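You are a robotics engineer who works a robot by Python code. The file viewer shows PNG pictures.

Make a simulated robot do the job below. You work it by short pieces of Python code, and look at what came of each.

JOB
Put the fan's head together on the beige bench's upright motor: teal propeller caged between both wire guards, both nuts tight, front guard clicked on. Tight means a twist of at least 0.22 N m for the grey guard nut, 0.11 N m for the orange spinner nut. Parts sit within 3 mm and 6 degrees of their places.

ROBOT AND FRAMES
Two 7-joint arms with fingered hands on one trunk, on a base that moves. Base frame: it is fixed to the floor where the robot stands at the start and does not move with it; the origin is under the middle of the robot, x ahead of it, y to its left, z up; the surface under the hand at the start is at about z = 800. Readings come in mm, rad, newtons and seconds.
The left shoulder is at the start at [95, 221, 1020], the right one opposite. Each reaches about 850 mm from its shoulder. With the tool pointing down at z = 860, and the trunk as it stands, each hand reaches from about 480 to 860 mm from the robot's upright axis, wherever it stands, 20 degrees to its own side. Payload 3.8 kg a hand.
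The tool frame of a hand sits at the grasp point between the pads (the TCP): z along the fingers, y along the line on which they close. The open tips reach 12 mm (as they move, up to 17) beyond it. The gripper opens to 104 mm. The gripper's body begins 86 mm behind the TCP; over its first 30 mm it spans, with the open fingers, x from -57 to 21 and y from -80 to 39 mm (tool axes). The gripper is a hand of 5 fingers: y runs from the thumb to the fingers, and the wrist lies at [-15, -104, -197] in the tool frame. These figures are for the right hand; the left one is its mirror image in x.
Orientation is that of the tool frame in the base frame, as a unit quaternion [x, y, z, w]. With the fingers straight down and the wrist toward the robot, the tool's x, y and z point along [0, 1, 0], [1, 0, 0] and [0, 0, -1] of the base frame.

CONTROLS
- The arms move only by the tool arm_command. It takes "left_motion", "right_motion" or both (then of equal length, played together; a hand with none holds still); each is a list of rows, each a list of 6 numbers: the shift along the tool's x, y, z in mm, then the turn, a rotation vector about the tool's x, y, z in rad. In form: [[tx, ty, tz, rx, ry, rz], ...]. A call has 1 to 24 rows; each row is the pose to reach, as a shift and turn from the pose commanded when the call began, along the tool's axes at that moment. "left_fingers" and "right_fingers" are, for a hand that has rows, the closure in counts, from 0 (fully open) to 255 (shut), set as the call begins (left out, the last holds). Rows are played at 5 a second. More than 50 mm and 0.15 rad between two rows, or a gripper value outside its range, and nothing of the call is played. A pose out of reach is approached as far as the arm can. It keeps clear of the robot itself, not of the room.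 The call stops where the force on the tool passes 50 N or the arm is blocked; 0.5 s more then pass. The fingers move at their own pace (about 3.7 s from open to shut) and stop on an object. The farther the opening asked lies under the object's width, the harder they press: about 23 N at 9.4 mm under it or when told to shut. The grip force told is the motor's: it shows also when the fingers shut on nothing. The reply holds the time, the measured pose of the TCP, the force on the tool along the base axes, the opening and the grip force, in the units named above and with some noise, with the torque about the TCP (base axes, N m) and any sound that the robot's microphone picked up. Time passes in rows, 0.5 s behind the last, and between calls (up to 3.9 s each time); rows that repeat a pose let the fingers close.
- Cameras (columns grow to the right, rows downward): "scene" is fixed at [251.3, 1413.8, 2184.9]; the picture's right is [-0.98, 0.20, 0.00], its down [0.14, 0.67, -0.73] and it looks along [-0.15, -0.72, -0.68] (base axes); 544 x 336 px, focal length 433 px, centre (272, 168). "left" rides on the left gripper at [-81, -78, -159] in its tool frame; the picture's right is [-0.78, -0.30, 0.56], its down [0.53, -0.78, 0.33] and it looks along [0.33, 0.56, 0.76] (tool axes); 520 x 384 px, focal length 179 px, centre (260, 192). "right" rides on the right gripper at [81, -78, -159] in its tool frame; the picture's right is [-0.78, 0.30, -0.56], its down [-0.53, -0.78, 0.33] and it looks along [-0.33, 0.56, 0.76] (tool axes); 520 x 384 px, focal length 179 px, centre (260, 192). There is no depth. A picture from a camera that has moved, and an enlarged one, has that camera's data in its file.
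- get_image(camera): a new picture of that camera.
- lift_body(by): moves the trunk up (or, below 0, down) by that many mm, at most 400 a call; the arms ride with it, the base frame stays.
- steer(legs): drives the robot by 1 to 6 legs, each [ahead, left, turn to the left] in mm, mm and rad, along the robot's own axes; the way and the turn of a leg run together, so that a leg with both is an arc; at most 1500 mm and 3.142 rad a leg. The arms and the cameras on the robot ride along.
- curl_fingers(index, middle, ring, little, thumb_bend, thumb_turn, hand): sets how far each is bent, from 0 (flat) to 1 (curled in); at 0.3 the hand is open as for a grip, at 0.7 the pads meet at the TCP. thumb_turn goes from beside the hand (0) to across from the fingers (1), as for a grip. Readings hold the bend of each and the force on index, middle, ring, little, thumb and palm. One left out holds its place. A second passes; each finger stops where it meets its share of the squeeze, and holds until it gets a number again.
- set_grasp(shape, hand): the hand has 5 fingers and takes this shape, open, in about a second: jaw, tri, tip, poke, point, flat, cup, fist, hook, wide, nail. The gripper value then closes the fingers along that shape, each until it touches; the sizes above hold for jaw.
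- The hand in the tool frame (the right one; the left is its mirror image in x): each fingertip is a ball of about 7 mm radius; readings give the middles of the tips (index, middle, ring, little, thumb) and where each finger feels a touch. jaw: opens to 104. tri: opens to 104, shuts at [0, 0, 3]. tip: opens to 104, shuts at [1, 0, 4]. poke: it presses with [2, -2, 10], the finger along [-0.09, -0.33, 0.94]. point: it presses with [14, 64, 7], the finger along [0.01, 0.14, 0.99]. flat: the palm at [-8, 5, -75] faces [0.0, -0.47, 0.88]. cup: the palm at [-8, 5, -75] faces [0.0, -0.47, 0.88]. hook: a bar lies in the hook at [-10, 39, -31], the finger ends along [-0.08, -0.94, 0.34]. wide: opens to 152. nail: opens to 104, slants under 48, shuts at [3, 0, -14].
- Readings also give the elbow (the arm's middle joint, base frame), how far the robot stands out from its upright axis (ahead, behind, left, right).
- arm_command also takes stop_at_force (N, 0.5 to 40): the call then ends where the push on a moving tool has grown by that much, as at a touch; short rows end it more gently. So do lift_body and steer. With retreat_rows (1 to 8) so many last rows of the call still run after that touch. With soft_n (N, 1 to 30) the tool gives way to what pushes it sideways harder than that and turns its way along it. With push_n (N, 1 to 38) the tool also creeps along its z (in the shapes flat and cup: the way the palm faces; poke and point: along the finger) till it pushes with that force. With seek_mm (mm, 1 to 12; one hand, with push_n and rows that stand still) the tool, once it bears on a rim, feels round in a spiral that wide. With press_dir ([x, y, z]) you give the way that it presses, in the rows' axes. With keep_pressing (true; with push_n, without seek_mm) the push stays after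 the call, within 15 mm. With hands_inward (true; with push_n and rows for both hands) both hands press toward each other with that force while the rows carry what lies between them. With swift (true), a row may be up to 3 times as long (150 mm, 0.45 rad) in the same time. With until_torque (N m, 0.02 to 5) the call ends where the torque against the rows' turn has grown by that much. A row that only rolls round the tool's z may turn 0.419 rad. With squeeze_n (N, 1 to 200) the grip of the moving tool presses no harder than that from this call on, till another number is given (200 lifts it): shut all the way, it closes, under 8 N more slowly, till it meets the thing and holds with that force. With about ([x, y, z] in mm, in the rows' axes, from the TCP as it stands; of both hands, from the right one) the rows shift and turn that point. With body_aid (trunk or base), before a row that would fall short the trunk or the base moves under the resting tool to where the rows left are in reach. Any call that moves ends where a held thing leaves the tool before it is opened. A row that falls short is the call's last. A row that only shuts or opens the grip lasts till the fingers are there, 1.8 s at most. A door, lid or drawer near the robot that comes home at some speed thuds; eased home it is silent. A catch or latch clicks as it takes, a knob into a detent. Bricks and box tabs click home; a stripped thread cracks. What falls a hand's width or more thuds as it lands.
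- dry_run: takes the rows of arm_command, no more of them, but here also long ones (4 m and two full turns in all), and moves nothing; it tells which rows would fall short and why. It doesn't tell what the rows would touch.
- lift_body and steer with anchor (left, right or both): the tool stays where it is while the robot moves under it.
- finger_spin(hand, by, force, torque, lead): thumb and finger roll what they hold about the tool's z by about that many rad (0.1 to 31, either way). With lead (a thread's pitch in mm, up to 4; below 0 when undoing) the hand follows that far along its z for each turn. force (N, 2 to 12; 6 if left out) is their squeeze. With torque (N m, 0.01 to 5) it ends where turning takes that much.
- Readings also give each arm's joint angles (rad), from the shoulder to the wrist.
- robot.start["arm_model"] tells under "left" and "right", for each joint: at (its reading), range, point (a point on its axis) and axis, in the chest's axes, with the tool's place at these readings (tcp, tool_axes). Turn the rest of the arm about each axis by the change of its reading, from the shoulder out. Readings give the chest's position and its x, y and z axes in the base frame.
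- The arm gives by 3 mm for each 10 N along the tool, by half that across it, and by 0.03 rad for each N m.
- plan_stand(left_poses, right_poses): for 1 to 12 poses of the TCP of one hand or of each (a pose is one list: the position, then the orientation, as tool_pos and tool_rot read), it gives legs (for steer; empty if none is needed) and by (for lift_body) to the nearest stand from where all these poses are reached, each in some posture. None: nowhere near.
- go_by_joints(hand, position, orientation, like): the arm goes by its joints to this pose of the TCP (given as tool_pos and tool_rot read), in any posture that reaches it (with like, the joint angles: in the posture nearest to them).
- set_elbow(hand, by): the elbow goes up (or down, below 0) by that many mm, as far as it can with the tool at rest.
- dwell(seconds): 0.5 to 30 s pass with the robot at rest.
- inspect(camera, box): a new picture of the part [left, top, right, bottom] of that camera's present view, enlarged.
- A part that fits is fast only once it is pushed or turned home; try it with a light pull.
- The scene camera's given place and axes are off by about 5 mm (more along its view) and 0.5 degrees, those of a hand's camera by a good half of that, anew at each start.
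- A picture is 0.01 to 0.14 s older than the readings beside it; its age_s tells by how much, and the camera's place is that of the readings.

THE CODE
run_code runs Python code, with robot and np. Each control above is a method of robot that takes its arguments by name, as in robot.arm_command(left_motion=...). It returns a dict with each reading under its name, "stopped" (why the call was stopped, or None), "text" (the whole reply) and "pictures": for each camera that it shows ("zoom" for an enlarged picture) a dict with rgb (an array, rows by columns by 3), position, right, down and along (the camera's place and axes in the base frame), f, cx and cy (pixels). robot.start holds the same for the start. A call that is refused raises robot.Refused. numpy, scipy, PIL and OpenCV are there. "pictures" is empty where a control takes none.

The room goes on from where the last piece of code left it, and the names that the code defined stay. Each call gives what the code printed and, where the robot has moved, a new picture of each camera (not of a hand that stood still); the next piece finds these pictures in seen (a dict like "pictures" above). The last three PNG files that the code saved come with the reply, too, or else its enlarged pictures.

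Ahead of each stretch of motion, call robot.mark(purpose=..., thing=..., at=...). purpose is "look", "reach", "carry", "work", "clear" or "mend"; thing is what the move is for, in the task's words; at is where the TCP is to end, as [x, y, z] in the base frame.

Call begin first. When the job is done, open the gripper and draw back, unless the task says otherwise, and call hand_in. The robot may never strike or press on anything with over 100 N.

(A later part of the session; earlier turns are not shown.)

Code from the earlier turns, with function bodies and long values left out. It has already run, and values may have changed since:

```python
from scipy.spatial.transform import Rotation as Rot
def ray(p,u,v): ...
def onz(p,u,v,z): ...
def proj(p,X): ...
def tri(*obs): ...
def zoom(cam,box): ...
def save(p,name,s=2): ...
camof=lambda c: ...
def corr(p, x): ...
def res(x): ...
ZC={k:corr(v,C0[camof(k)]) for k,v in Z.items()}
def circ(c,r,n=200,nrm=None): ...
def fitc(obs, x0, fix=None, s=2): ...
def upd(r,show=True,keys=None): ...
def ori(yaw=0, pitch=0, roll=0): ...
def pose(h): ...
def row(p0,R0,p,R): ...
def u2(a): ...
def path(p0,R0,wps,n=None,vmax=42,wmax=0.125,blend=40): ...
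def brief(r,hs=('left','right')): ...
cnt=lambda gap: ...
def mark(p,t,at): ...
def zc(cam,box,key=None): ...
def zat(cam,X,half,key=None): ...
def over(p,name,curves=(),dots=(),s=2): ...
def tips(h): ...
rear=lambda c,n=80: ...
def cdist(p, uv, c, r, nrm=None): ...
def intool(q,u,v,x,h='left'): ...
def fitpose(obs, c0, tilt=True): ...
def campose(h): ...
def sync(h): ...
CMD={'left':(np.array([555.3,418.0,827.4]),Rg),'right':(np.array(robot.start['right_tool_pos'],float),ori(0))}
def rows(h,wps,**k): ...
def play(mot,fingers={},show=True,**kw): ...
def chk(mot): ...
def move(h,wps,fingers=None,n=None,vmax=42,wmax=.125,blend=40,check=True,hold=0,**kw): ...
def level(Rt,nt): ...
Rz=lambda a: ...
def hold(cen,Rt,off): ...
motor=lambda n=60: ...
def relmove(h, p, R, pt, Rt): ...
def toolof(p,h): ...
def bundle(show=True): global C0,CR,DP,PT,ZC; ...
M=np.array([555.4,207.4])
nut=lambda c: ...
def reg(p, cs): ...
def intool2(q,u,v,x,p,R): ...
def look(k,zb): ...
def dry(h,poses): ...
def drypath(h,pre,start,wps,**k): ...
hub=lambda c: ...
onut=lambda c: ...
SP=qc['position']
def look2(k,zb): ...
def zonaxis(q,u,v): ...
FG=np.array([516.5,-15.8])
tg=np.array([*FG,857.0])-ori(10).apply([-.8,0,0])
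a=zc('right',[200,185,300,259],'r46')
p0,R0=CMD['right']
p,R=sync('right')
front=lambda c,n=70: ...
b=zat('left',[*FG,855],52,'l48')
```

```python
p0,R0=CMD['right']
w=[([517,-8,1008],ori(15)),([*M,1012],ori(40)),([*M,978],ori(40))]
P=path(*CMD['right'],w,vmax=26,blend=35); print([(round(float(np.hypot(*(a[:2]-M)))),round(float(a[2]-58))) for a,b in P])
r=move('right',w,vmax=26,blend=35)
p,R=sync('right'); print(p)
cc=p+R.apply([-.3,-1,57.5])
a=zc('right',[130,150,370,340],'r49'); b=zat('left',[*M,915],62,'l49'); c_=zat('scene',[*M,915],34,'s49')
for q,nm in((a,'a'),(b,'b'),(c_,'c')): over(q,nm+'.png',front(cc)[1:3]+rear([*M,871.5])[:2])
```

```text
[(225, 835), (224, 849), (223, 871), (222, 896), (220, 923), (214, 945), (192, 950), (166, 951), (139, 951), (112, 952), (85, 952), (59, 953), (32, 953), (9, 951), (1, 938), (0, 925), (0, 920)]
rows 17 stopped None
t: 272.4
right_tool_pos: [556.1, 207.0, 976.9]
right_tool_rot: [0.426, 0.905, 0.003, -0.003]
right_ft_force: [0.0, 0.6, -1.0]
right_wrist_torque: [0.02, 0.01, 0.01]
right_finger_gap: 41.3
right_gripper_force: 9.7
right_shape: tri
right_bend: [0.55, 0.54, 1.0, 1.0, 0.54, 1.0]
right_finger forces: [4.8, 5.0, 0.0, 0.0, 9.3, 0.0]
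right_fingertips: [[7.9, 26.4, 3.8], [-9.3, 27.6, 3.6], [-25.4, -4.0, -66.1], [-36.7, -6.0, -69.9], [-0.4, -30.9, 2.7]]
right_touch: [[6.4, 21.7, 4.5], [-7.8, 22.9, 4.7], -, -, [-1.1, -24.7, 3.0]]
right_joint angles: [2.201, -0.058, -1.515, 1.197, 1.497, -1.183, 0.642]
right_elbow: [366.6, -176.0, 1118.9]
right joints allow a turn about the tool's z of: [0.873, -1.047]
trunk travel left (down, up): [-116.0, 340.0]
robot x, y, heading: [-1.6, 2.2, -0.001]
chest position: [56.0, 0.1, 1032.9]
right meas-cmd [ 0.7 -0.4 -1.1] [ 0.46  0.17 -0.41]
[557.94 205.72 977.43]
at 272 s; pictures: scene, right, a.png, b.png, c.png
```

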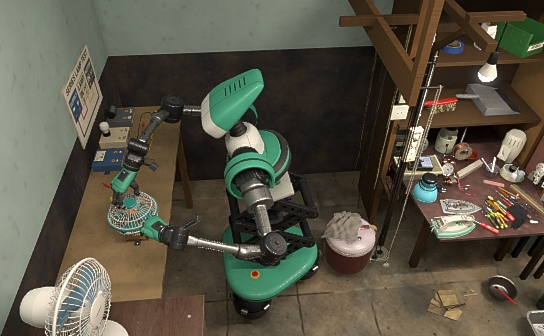

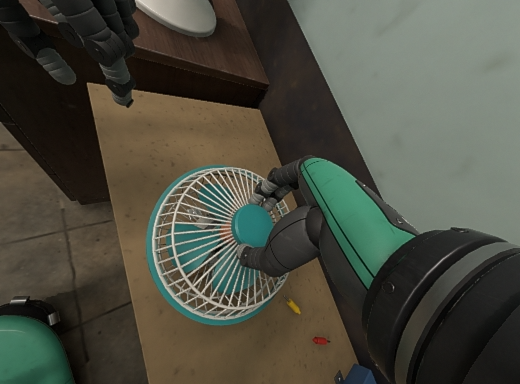

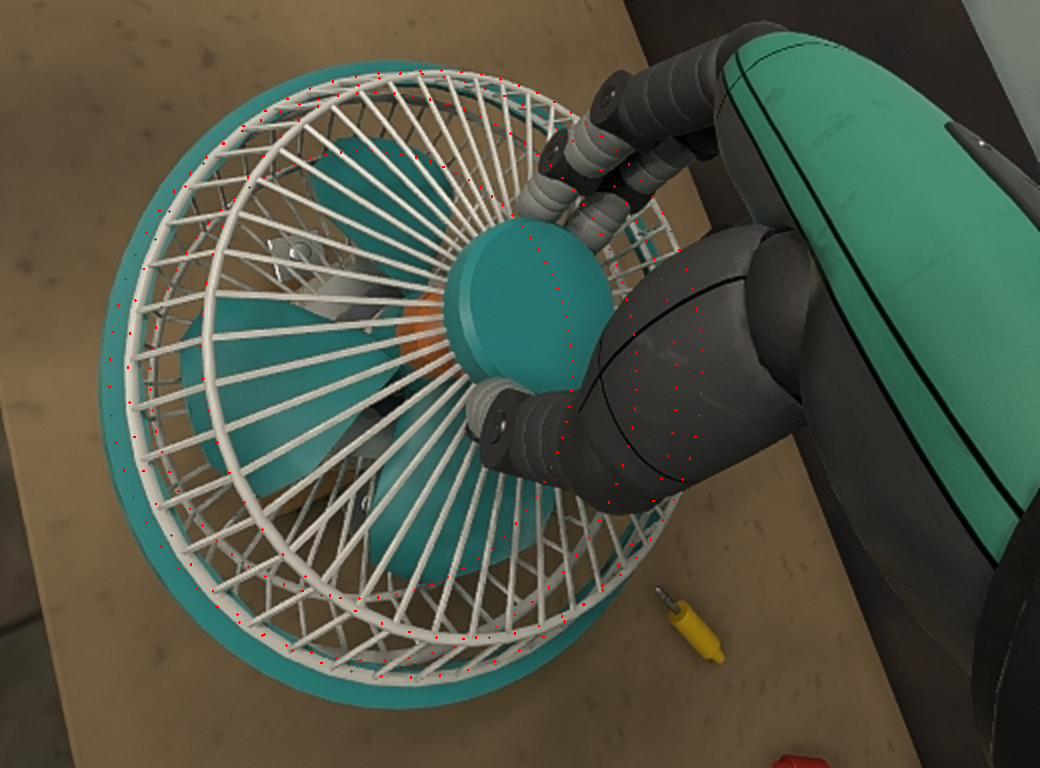

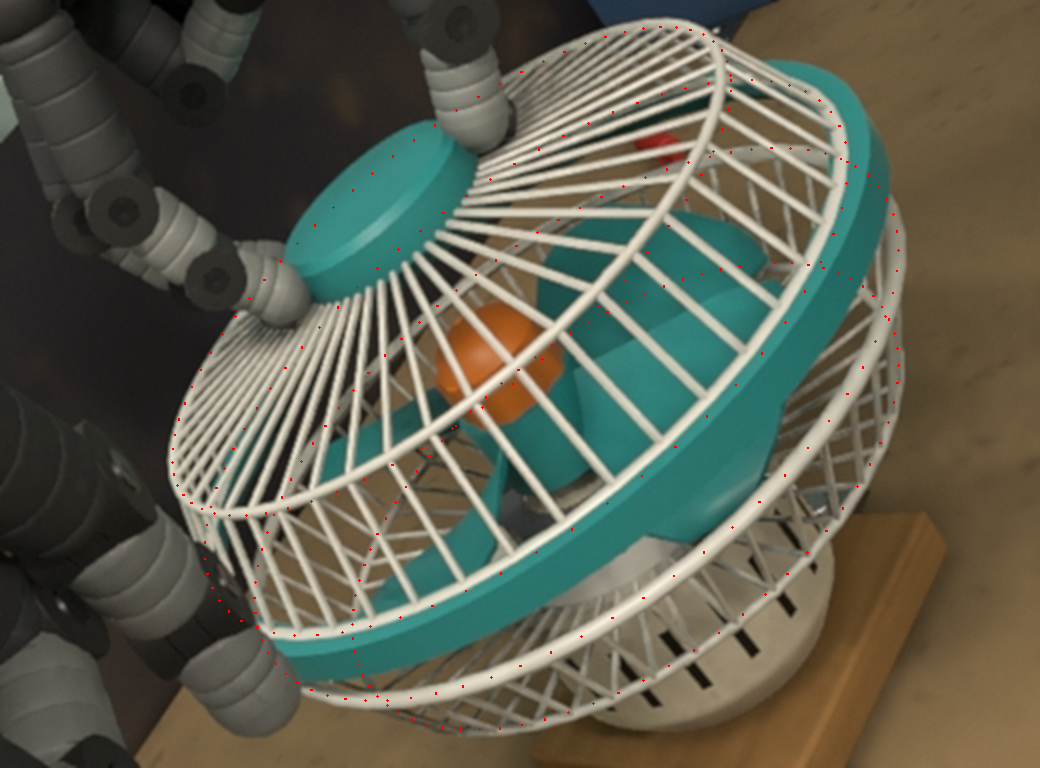

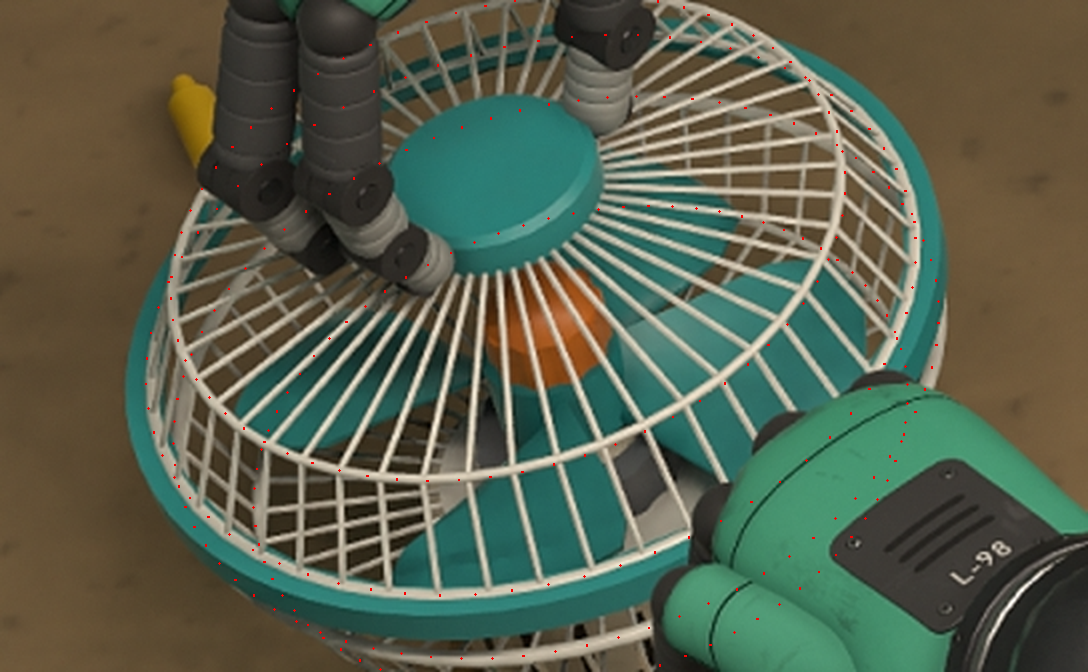

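```python
qs=dict(ZC['s32']); qs['position']=SP
qr=dict(ZC['r32']); qr['position']=ZC['r29']['position']+[-.23,.66,.05]
rc,rn=fitpose([(qs,36.6,89.9,[(112,420),(135,320),(200,222),(300,135),(420,75),(550,45),(650,40),(780,60),(880,110),(950,190),(974,280),(150,530),(240,612),(360,657)]),
 (qr,36.6,89.9,[(30,32),(130,25),(300,39),(500,90),(670,173),(810,285),(910,410),(945,520),(910,630),(800,700),(620,730),(420,700),(230,635),(80,557)])],[*M,871.5,.001,.001])
qb=reg(ZC['l49'],[(rc+[0,0,36.6],89.9,[(310,690),(400,700),(500,673),(600,624),(700,553),(790,468),(855,385),(895,280)])])
qc=dict(ZC['s49']); qc['position']=SP
ob=[(qb,8.9,90,[(280,634),(350,628),(460,586),(560,526),(660,447),(745,355),(810,262),(842,170),(825,107)]),
(qb,35.3,78,[(174,460),(230,514),(350,478),(470,405),(560,330),(660,215),(718,100),(700,33),(650,24)]),
(qc,8.9,90,[(150,400),(180,475),(262,553),(390,594),(490,593),(640,558),(880,362),(915,250),(895,165)]),
(qc,35.3,78,[(173,310),(215,402),(320,465),(430,479),(600,446),(750,355),(835,220),(820,105)])]
c,n=fitpose(ob,[556,206,920,.001,.001]); print(rc[:2]+36.6*rn[:2]-c[:2])
```

```text
centre [554.41 206.92 871.28] tilt deg [-0.23  0.21] rms px 2.08
reg [-0.52 -0.89 -0.66]
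centre [556.46 204.76 919.76] tilt deg [ 1.42 -0.17] rms px 0.91
[-2.2   2.29]
at 272 s; pictures: none, as the robot has not moved
```

```python
p0,R0=CMD['right']; RC=np.array([554.8,207.2])
dR=Rot.from_rotvec(np.cross(n,[0,0,1]))
p1=np.array([*RC,914.5])+dR.apply(p0-c); print(p1-p0)
mark('carry','front wire guard',p1+[0,0,-12])
r=move('right',[(p1,dR*R0),(p1+[0,0,-14],dR*R0)],n=8,blend=2,wmax=.5,stop_at_force=3)
LP=qb['position']
def look3(k,zb):
    b=zat('left',[*M,915],62,'l'+k); c_=zat('scene',[*M,915],34,'s'+k); c_['position']=SP
    if np.linalg.norm(b['position']-LP)<5: b['position']=LP
    for q,nm in((b,'b'),(c_,'c')): over(q,nm+'.png',front(np.array([*RC,zb]))[1:3]+rear([*RC,871.3])[1:2])
    return b,c_
print(sync('right')[0]); look3('50',904);
```

```text
[-3.1   2.61 -5.32]
rows 8 stopped stopped in row 8 (right hand): the force on the tool changed by as much as was asked; the commanded pose now lies on the row's line, as far along as the tool got
t: 274.5
right_tool_pos: [554.4, 210.3, 961.7]
right_tool_rot: [0.427, 0.904, 0.004, 0.011]
right_ft_force: [-0.1, -0.9, -0.5]
right_wrist_torque: [-0.04, -0.01, -0.01]
right_finger_gap: 41.5
right_gripper_force: 9.7
right_shape: tri
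right_bend: [0.56, 0.54, 1.0, 1.0, 0.55, 1.0]
right_finger forces: [4.5, 4.8, 0.0, 0.1, 9.8, 0.0]
right_fingertips: [[9.1, 25.3, 4.5], [-9.3, 27.6, 3.6], [-25.4, -4.0, -66.1], [-36.7, -6.0, -69.9], [-0.4, -30.9, 2.7]]
right_touch: [[8.6, 22.7, 4.4], [-8.2, 23.0, 5.0], -, -, [0.1, -26.0, 2.4]]
right_joint angles: [2.187, -0.054, -1.538, 1.241, 1.449, -1.161, 0.686]
right_elbow: [368.2, -177.1, 1112.4]
right joints allow a turn about the tool's z of: [0.873, -1.047]
trunk travel left (down, up): [-116.0, 340.0]
robot x, y, heading: [-1.6, 2.2, -0.001]
chest position: [56.0, -0.0, 1032.8]
stopped in row 8 (right hand): the force on the tool changed by as much as was asked; the commanded pose now lies on the row's line, as far along as the tool got
right meas-cmd [0. 0. 0.] [0. 0. 0.]
[554.73 208.36 962.67]
at 275 s; pictures: scene, right, b.png, c.png
```

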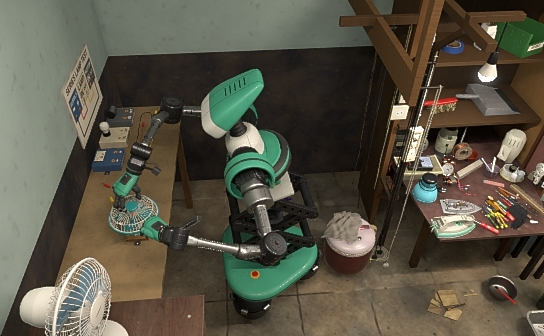

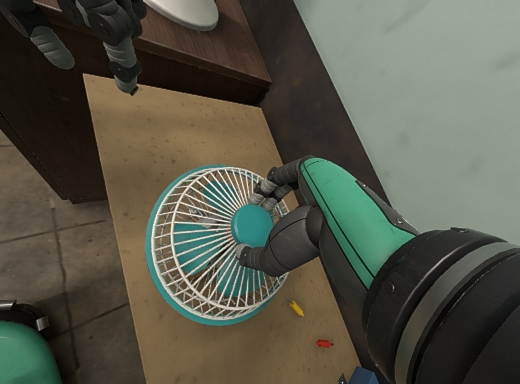

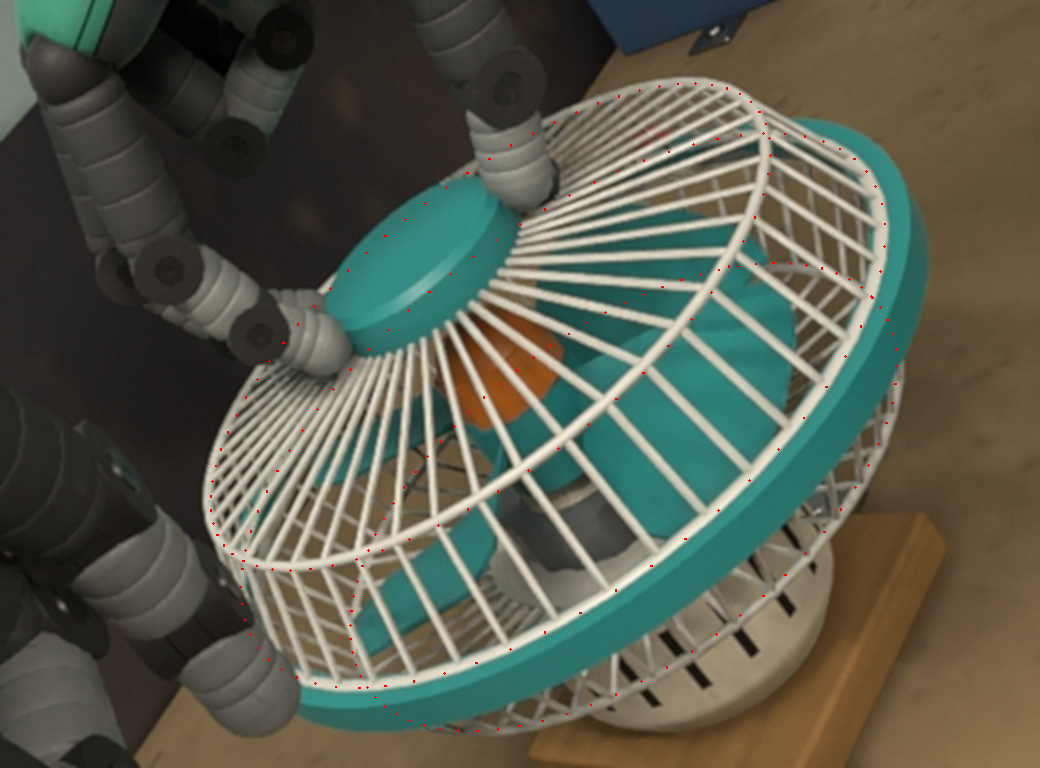

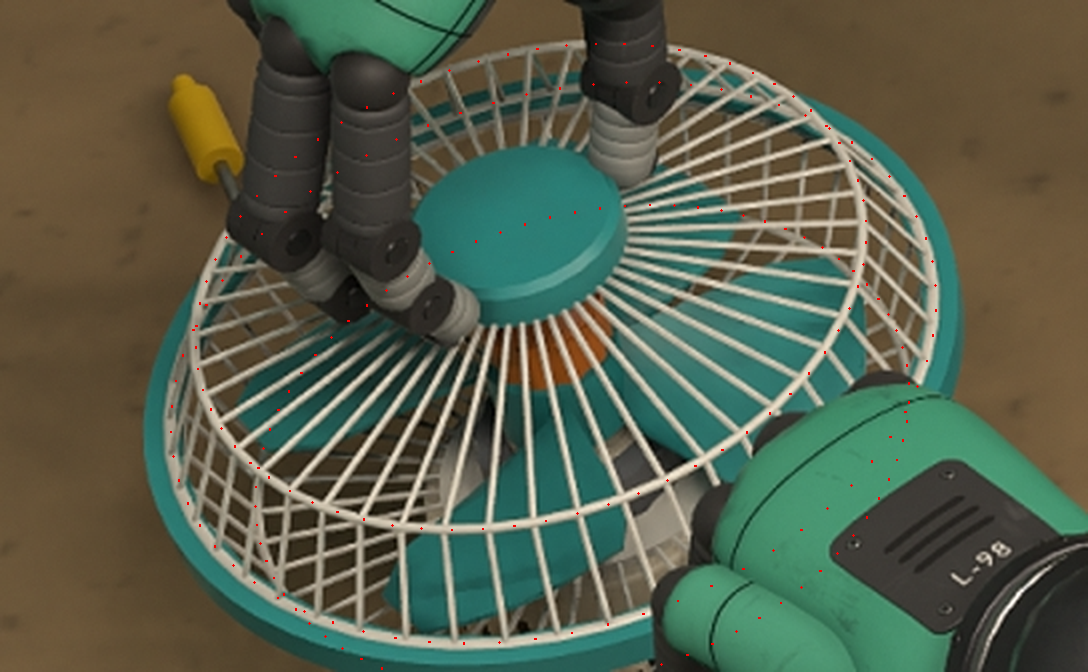

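```python
mark('work','front wire guard',[554.6,209,958])
r=play({'right':[[0]*6]*9},push_n=20)
print(sync('right')[0]); look3('51',904);
```

```text
rows 9 stopped None
t: 276.6
right_tool_pos: [554.4, 210.1, 960.9]
right_tool_rot: [0.427, 0.904, 0.007, 0.009]
right_ft_force: [-0.4, -0.1, 19.2]
right_mean force: [0.43, -1.17, 15.61]
right_wrist_torque: [-0.25, 0.35, 0.01]
right_finger_gap: 42.5
right_gripper_force: 9.8
right_shape: tri
right_bend: [0.56, 0.54, 1.0, 1.0, 0.54, 1.0]
right_finger forces: [4.7, 8.9, 0.1, 0.0, 22.6, 0.0]
right_fingertips: [[9.1, 25.3, 4.5], [-9.3, 27.6, 3.6], [-25.4, -4.0, -66.1], [-36.7, -6.0, -69.9], [-0.4, -30.9, 2.7]]
right_touch: [[8.0, 20.2, 3.8], [-7.0, 26.1, 7.8], -, -, [1.6, -31.4, 7.7]]
right_joint angles: [2.176, -0.054, -1.538, 1.241, 1.44, -1.155, 0.688]
right_elbow: [367.8, -177.9, 1107.6]
right joints allow a turn about the tool's z of: [0.873, -1.222]
trunk travel left (down, up): [-116.0, 340.0]
robot x, y, heading: [-1.6, 2.2, -0.001]
chest position: [55.0, -0.3, 1032.9]
heard: snap
right meas-cmd [0. 0. 0.] [0. 0. 0.]
[556.05 207.46 960.56]
at 277 s; pictures: scene, b.png, c.png
```

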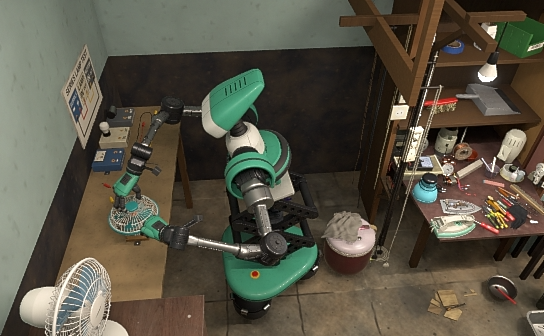

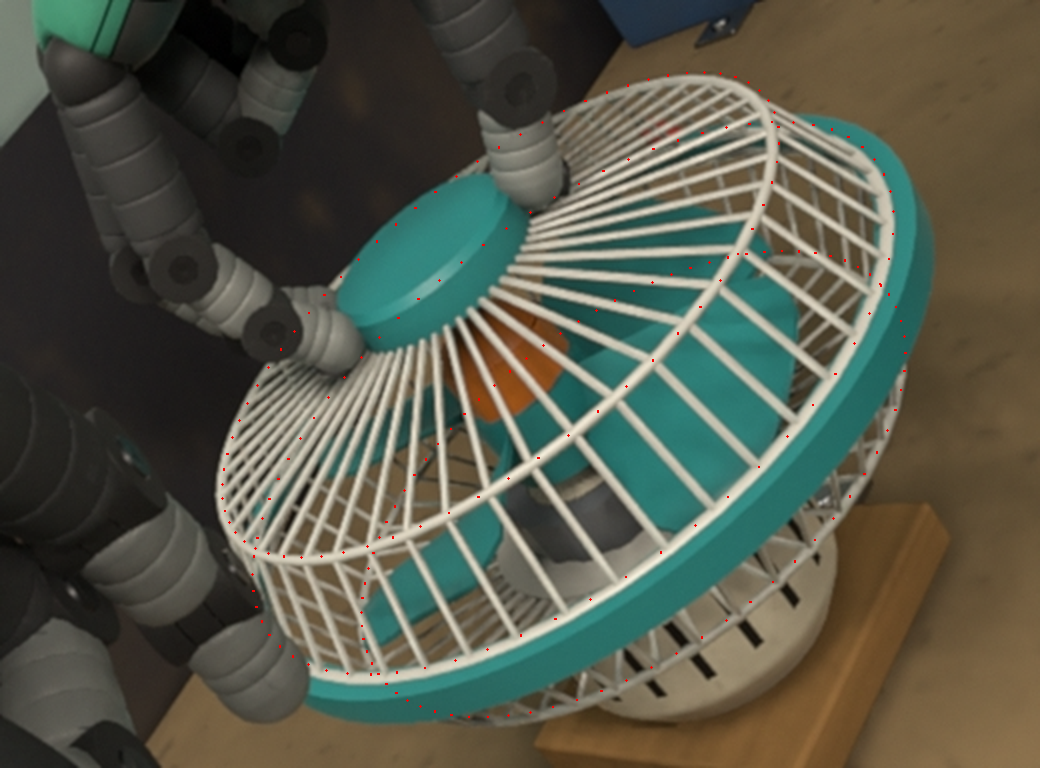

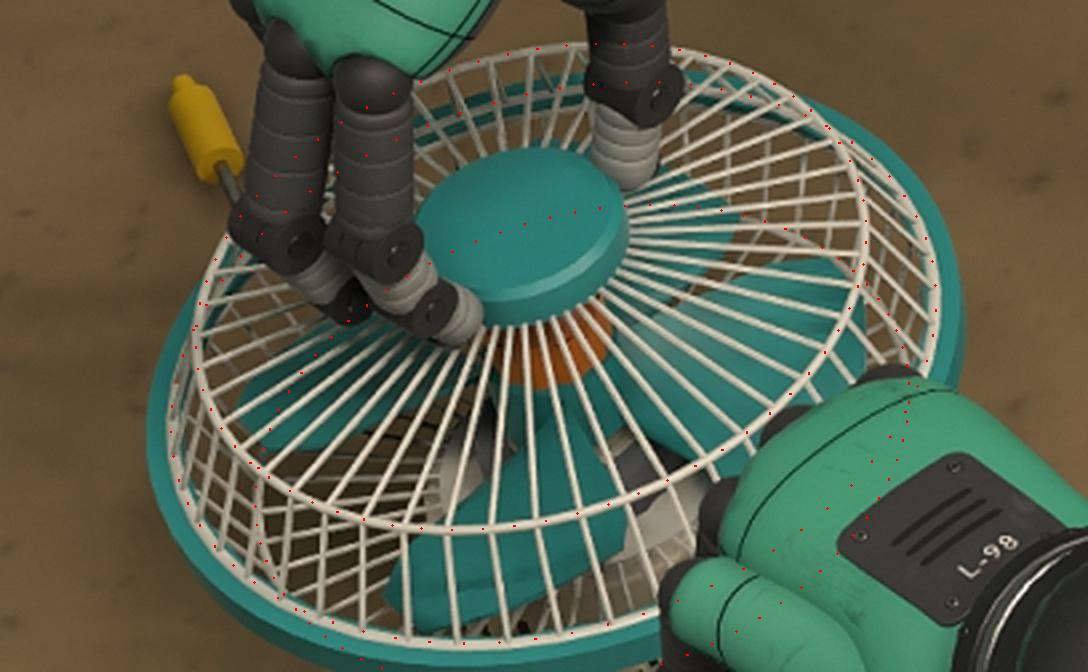

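```python
mark('work','front wire guard',[554.6,209,964])
for i in range(5):
    r=play({'right':[[0,0,-1.8,0,0,0]]*4},show=False)
    print(r['right_tool_pos'],r['right_ft_force'],r.get('right_mean force'),r['right_finger forces'],r['stopped'],r.get('heard'))
    if r['right_ft_force'][2]<-3 or r['stopped'] or r['right_tool_pos'][2]>966: break
brief(r,('right',))
look3('52',904);
```

```text
[554.3, 210.1, 960.9] [1.8, -0.8, 16.3] [1.11, -0.29, 16.2] [5.0, 8.6, 0.0, 0.0, 18.8, 0.1] None None
[554.2, 210.1, 960.9] [1.0, 0.3, 12.3] [1.24, -0.39, 12.39] [4.9, 8.0, 0.1, 0.0, 16.1, 0.0] None None
[554.3, 210.1, 961.0] [0.9, -1.2, 9.0] [1.07, -0.47, 9.92] [4.9, 7.2, 0.0, 0.0, 13.7, 0.1] None None
[554.3, 210.1, 961.0] [0.6, 0.0, 4.5] [0.24, -0.61, 5.4] [4.8, 6.6, 0.0, 0.0, 11.4, 0.1] None None
[554.4, 210.1, 961.1] [-0.7, -1.0, 3.4] [0.07, -0.95, 3.75] [4.7, 6.2, 0.0, 0.0, 10.6, 0.1] None None
t: 281.1
right_tool_pos: [554.4, 210.1, 961.1]
right_tool_rot: [0.425, 0.905, 0.005, 0.011]
right_ft_force: [-0.7, -1.0, 3.4]
right_mean force: [0.07, -0.95, 3.75]
right_wrist_torque: [-0.02, 0.03, 0.0]
right_finger_gap: 42.0
right_gripper_force: 9.7
right_shape: tri
right_bend: [0.56, 0.54, 1.0, 1.0, 0.54, 1.0]
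right_finger forces: [4.7, 6.2, 0.0, 0.0, 10.6, 0.1]
right_fingertips: [[9.1, 25.3, 4.5], [-9.3, 27.6, 3.6], [-25.4, -4.0, -66.1], [-36.7, -6.0, -69.9], [-0.4, -30.9, 2.7]]
right_touch: [[8.3, 21.8, 4.2], [-7.2, 23.5, 7.3], -, -, [-0.2, -26.7, 4.2]]
right_joint angles: [2.18, -0.051, -1.534, 1.248, 1.438, -1.161, 0.691]
right_elbow: [370.8, -178.5, 1109.8]
right joints allow a turn about the tool's z of: [0.873, -1.222]
trunk travel left (down, up): [-116.0, 340.0]
robot x, y, heading: [-1.6, 2.2, -0.001]
chest position: [56.7, -0.0, 1033.3]
at 281 s; pictures: scene, b.png, c.png
```

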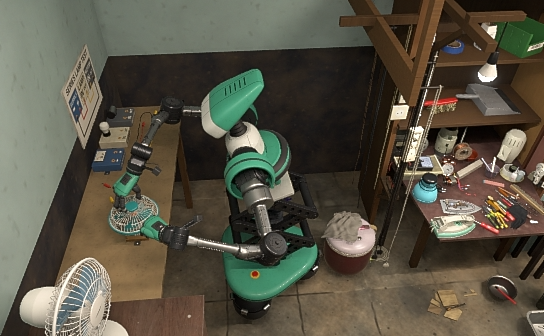

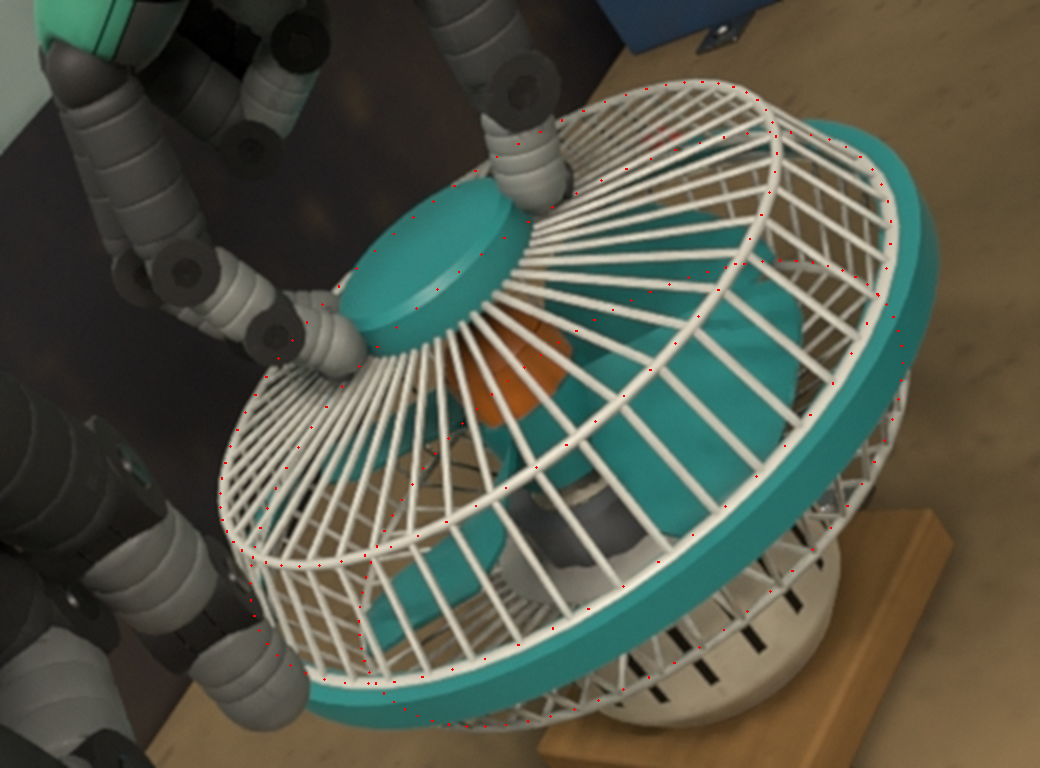

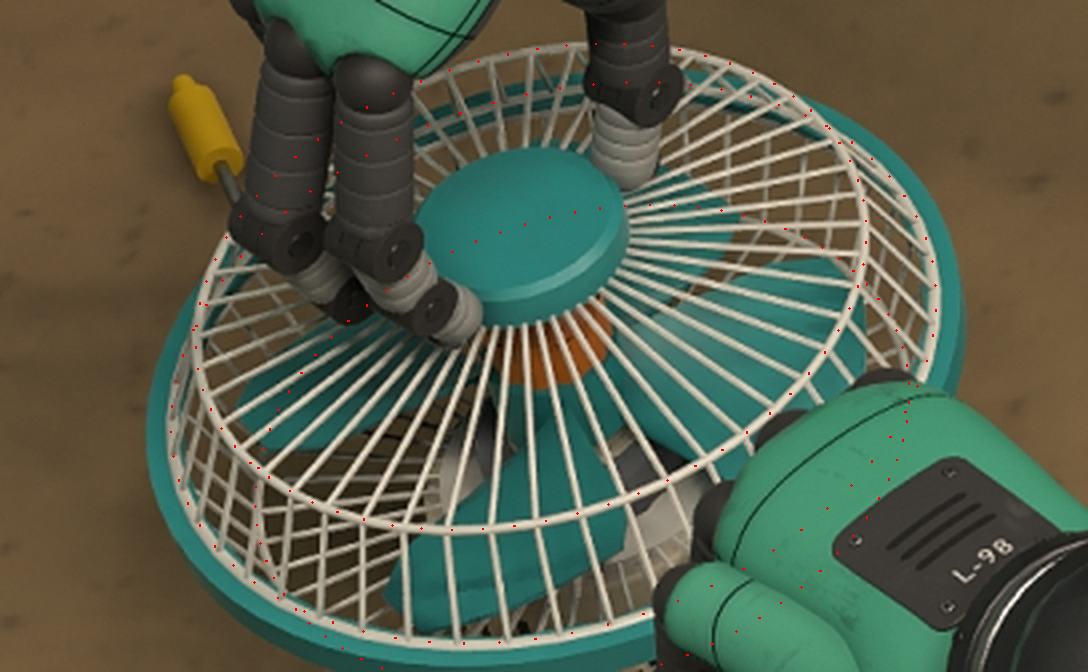

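```python
r=play({'right':[[0,0,-2.5,0,0,0],[0,0,-5,0,0,0],[0,0,-5,0,0,0]]})
look3('53',904);
```

```text
rows 3 stopped None
t: 282.0
right_tool_pos: [555.3, 209.7, 960.4]
right_tool_rot: [0.426, 0.905, 0.004, 0.011]
right_ft_force: [0.2, -1.8, -3.2]
right_wrist_torque: [-0.01, 0.02, 0.01]
right_finger_gap: 41.7
right_gripper_force: 9.8
right_shape: tri
right_bend: [0.56, 0.54, 1.0, 1.0, 0.55, 1.0]
right_finger forces: [4.5, 4.4, 0.0, 0.0, 9.3, 0.1]
right_fingertips: [[9.1, 25.3, 4.5], [-9.3, 27.6, 3.6], [-25.4, -4.0, -66.1], [-36.7, -6.0, -69.9], [-0.4, -30.9, 2.7]]
right_touch: [[8.6, 21.2, 3.9], [-8.7, 22.7, 4.8], -, -, [-0.1, -26.4, 3.6]]
right_joint angles: [2.18, -0.052, -1.531, 1.246, 1.44, -1.166, 0.688]
right_elbow: [369.7, -174.6, 1110.2]
right joints allow a turn about the tool's z of: [0.873, -1.222]
trunk travel left (down, up): [-116.0, 340.0]
robot x, y, heading: [-1.6, 2.2, -0.001]
chest position: [56.3, 1.2, 1033.7]
right meas-cmd [  1.21  -0.33 -14.5 ] [-0.41 -0.06  0.15]
at 282 s; pictures: scene, b.png, c.png
```

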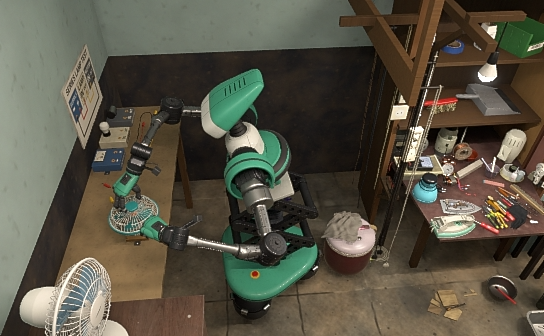

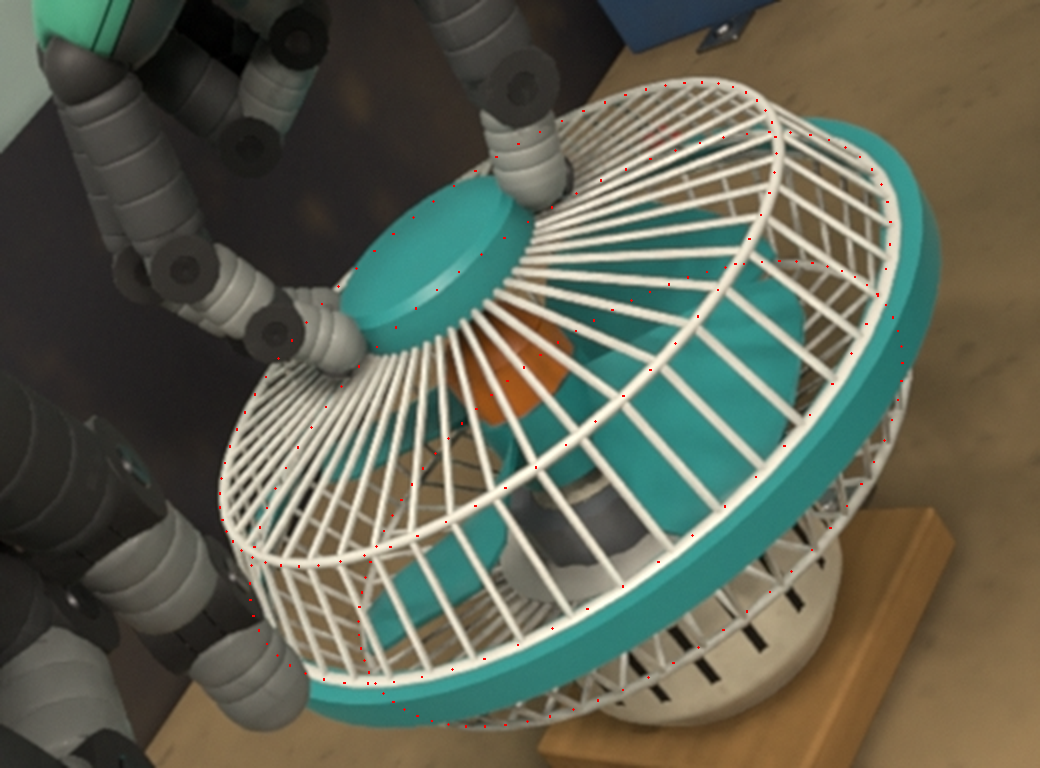

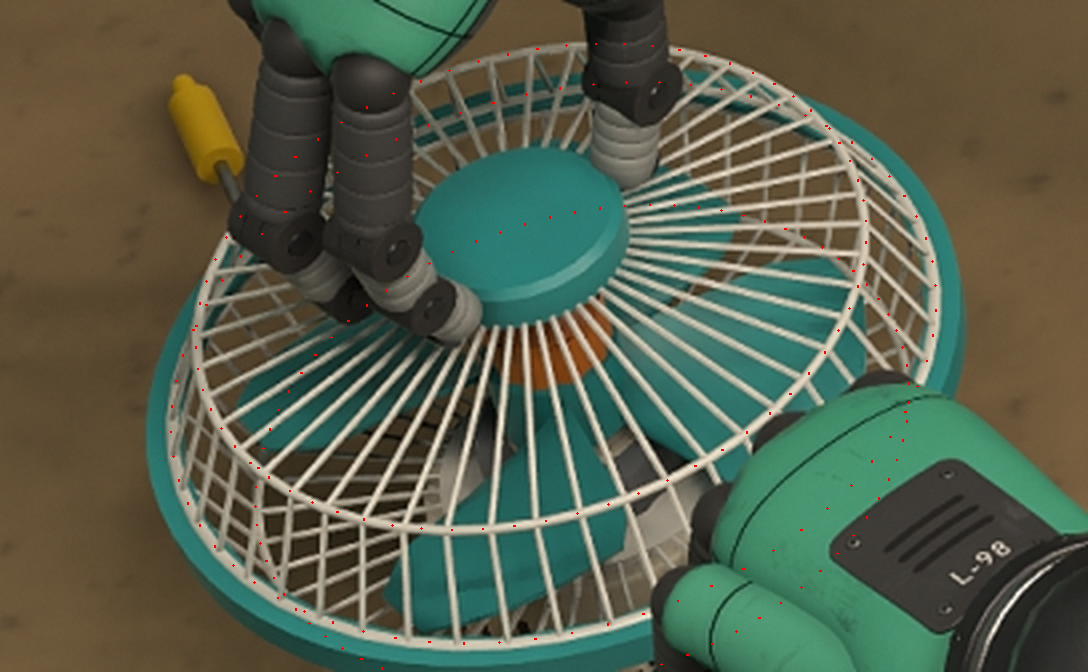

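```python
CMD['right']=(np.array([554.6,209.8,963.0]),pose('right')[1])
mark('clear','front wire guard',[480,20,1020])
r=play({'right':[[0]*6]},{'right':cnt(66)},show=False); print(r['right_finger_gap'],r['right_finger forces'],r['stopped'],r.get('heard'))
assert r['right_finger_gap']>55
p0,R0=CMD['right']; pl,Rl=CMD['left']
rr=rows('right',[(p0+[0,0,45],R0),([480,20,1020],ori(25))],n=10,blend=30)
rl=rows('left',[(pl+[-25,30,20],Rl)],n=10)
chk({'right':rr,'left':rl})
r=play({'right':rr,'left':rl},{'right':0,'left':0})
a=zat('right',[*M,905],115,'r54'); b=zat('left',[*M,910],52,'l54'); c_=zat('scene',[*M,900],36,'s54'); c_['position']=SP
for q,nm in((a,'a'),(b,'b'),(c_,'c')): over(q,nm+'.png',front(np.array([*RC,903.8]))[0:3]+rear([*RC,871.3])[1:2])
```

```text
67.5 [0.0, 0.0, 0.1, 0.0, 0.1, 0.0] None None
rows 10 stopped None
t: 286.0
left_tool_pos: [437.6, 404.5, 994.3]
left_tool_rot: [0.923, 0.32, 0.07, 0.204]
left_ft_force: [-0.1, 0.3, 0.5]
left_wrist_torque: [0.02, 0.0, -0.02]
left_finger_gap: 104.0
left_gripper_force: 0.0
left_shape: tip
left_bend: [0.3, 0.93, 0.95, 0.96, 0.3, 0.97]
left_finger forces: [0.0, 0.1, 0.1, 0.2, 0.0, 0.0]
left_fingertips: [[-0.6, 59.0, 2.4], [7.6, -4.0, -48.2], [25.9, -6.4, -55.8], [35.9, -7.8, -62.9], [0.1, -58.9, 1.3]]
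left_joint angles: [-0.201, 1.216, 1.089, 1.824, -0.944, 1.431, 2.377]
left_elbow: [71.9, 505.1, 950.4]
right_tool_pos: [480.8, 19.2, 1018.9]
right_tool_rot: [0.536, 0.844, 0.002, -0.001]
right_ft_force: [-0.3, -0.3, 0.5]
right_wrist_torque: [0.02, -0.03, -0.02]
right_finger_gap: 96.0
right_gripper_force: 0.1
right_shape: tri
right_bend: [0.3, 0.3, 0.95, 0.96, 0.35, 0.97]
right_finger forces: [0.1, 0.0, 0.0, 0.1, 0.0, 0.0]
right_fingertips: [[9.0, 58.9, 3.0], [-9.2, 58.5, 4.1], [-24.9, -7.7, -54.5], [-35.8, -8.3, -62.2], [0.2, -59.5, 1.3]]
right_joint angles: [2.318, 0.571, -1.438, 1.946, 1.524, -1.405, 1.002]
right_elbow: [326.3, -352.6, 1135.9]
left joints allow a turn about the tool's z of: [5.411, -0.524]
right joints allow a turn about the tool's z of: [2.094, -2.443]
trunk travel left (down, up): [-116.0, 340.0]
robot x, y, heading: [-1.6, 2.2, -0.001]
chest position: [55.8, 1.1, 1034.1]
right meas-cmd [ 0.8 -0.8 -1.1] [ 0.25 -0.03  0.16]
left meas-cmd [-2.4 -0.5 -0.7] [0.03 0.12 0.23]
at 287 s; pictures: scene, right, left, a.png, b.png, c.png
```

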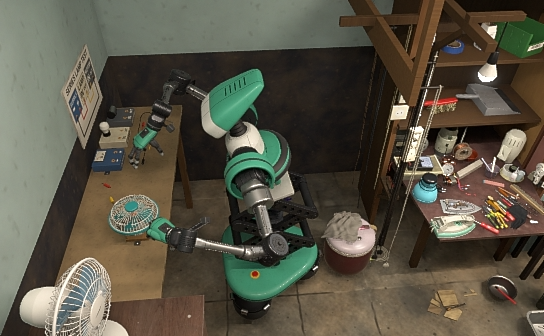

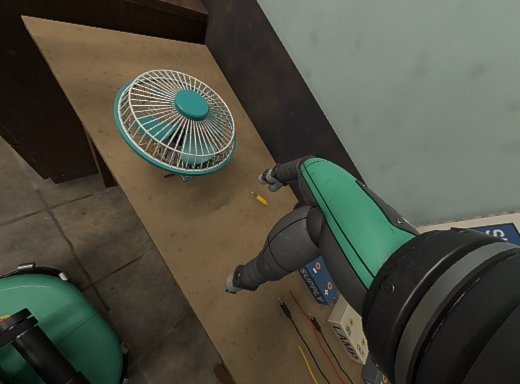

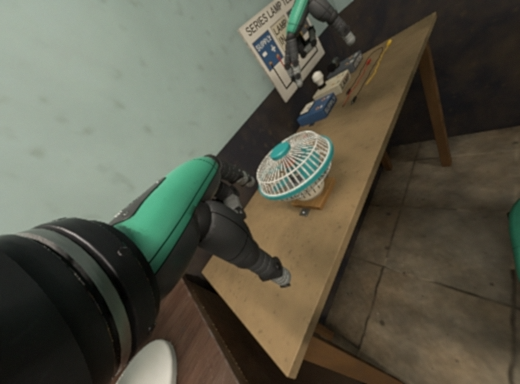

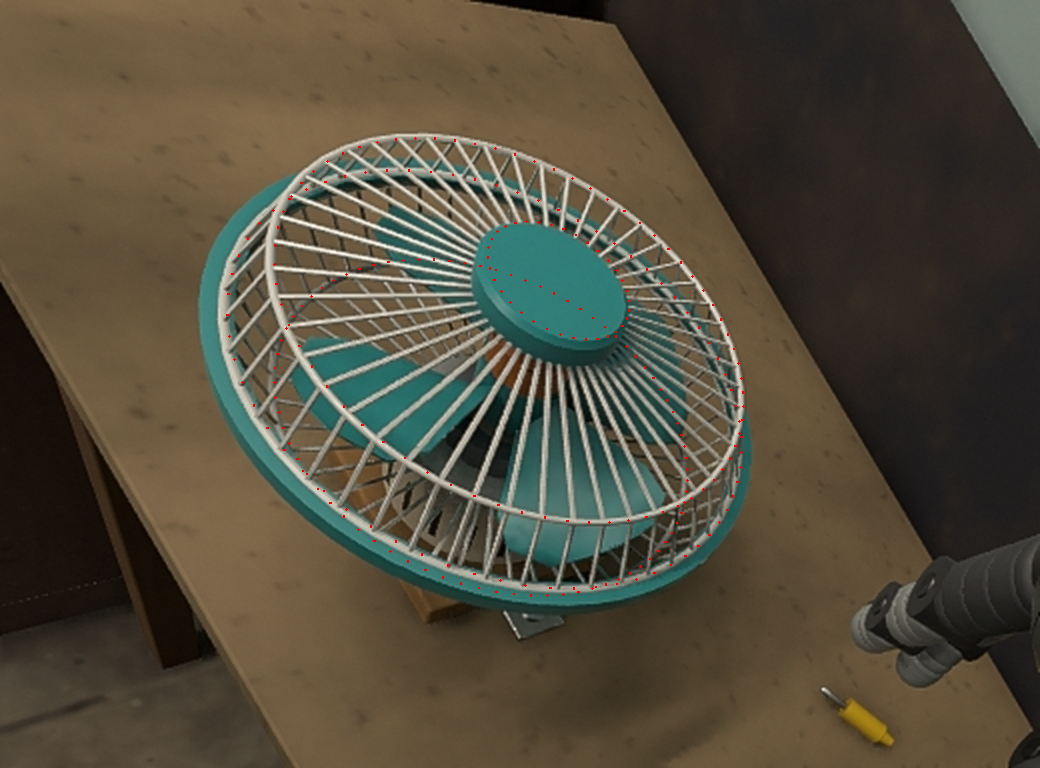

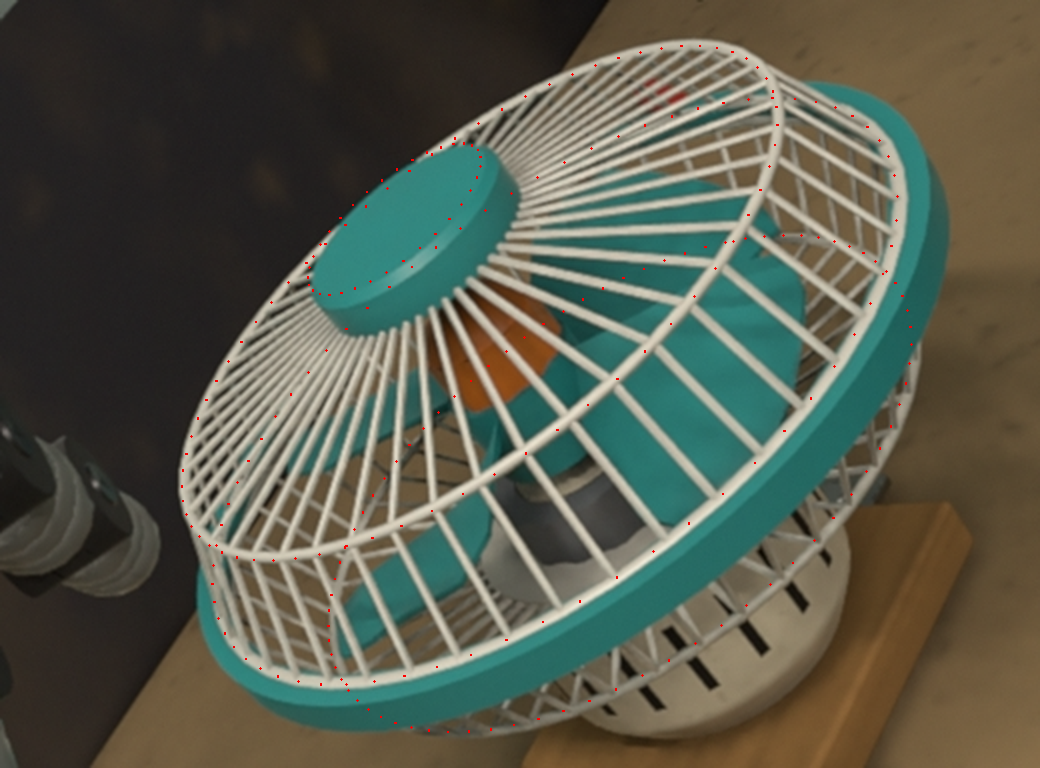

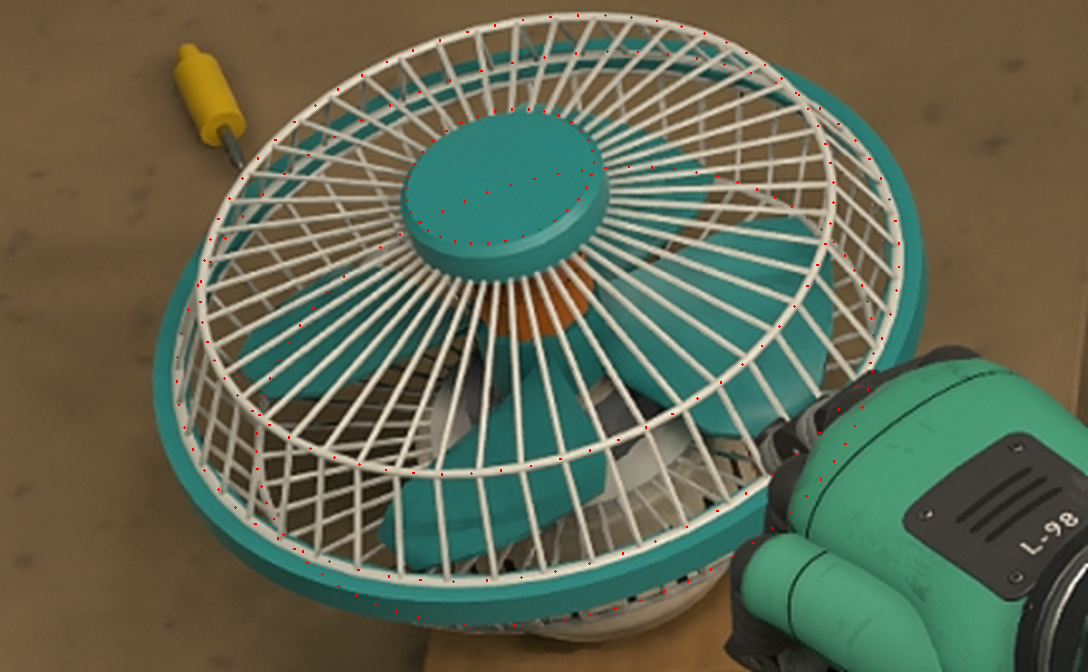

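Request:
hand_in()

```text
Handed in.
```

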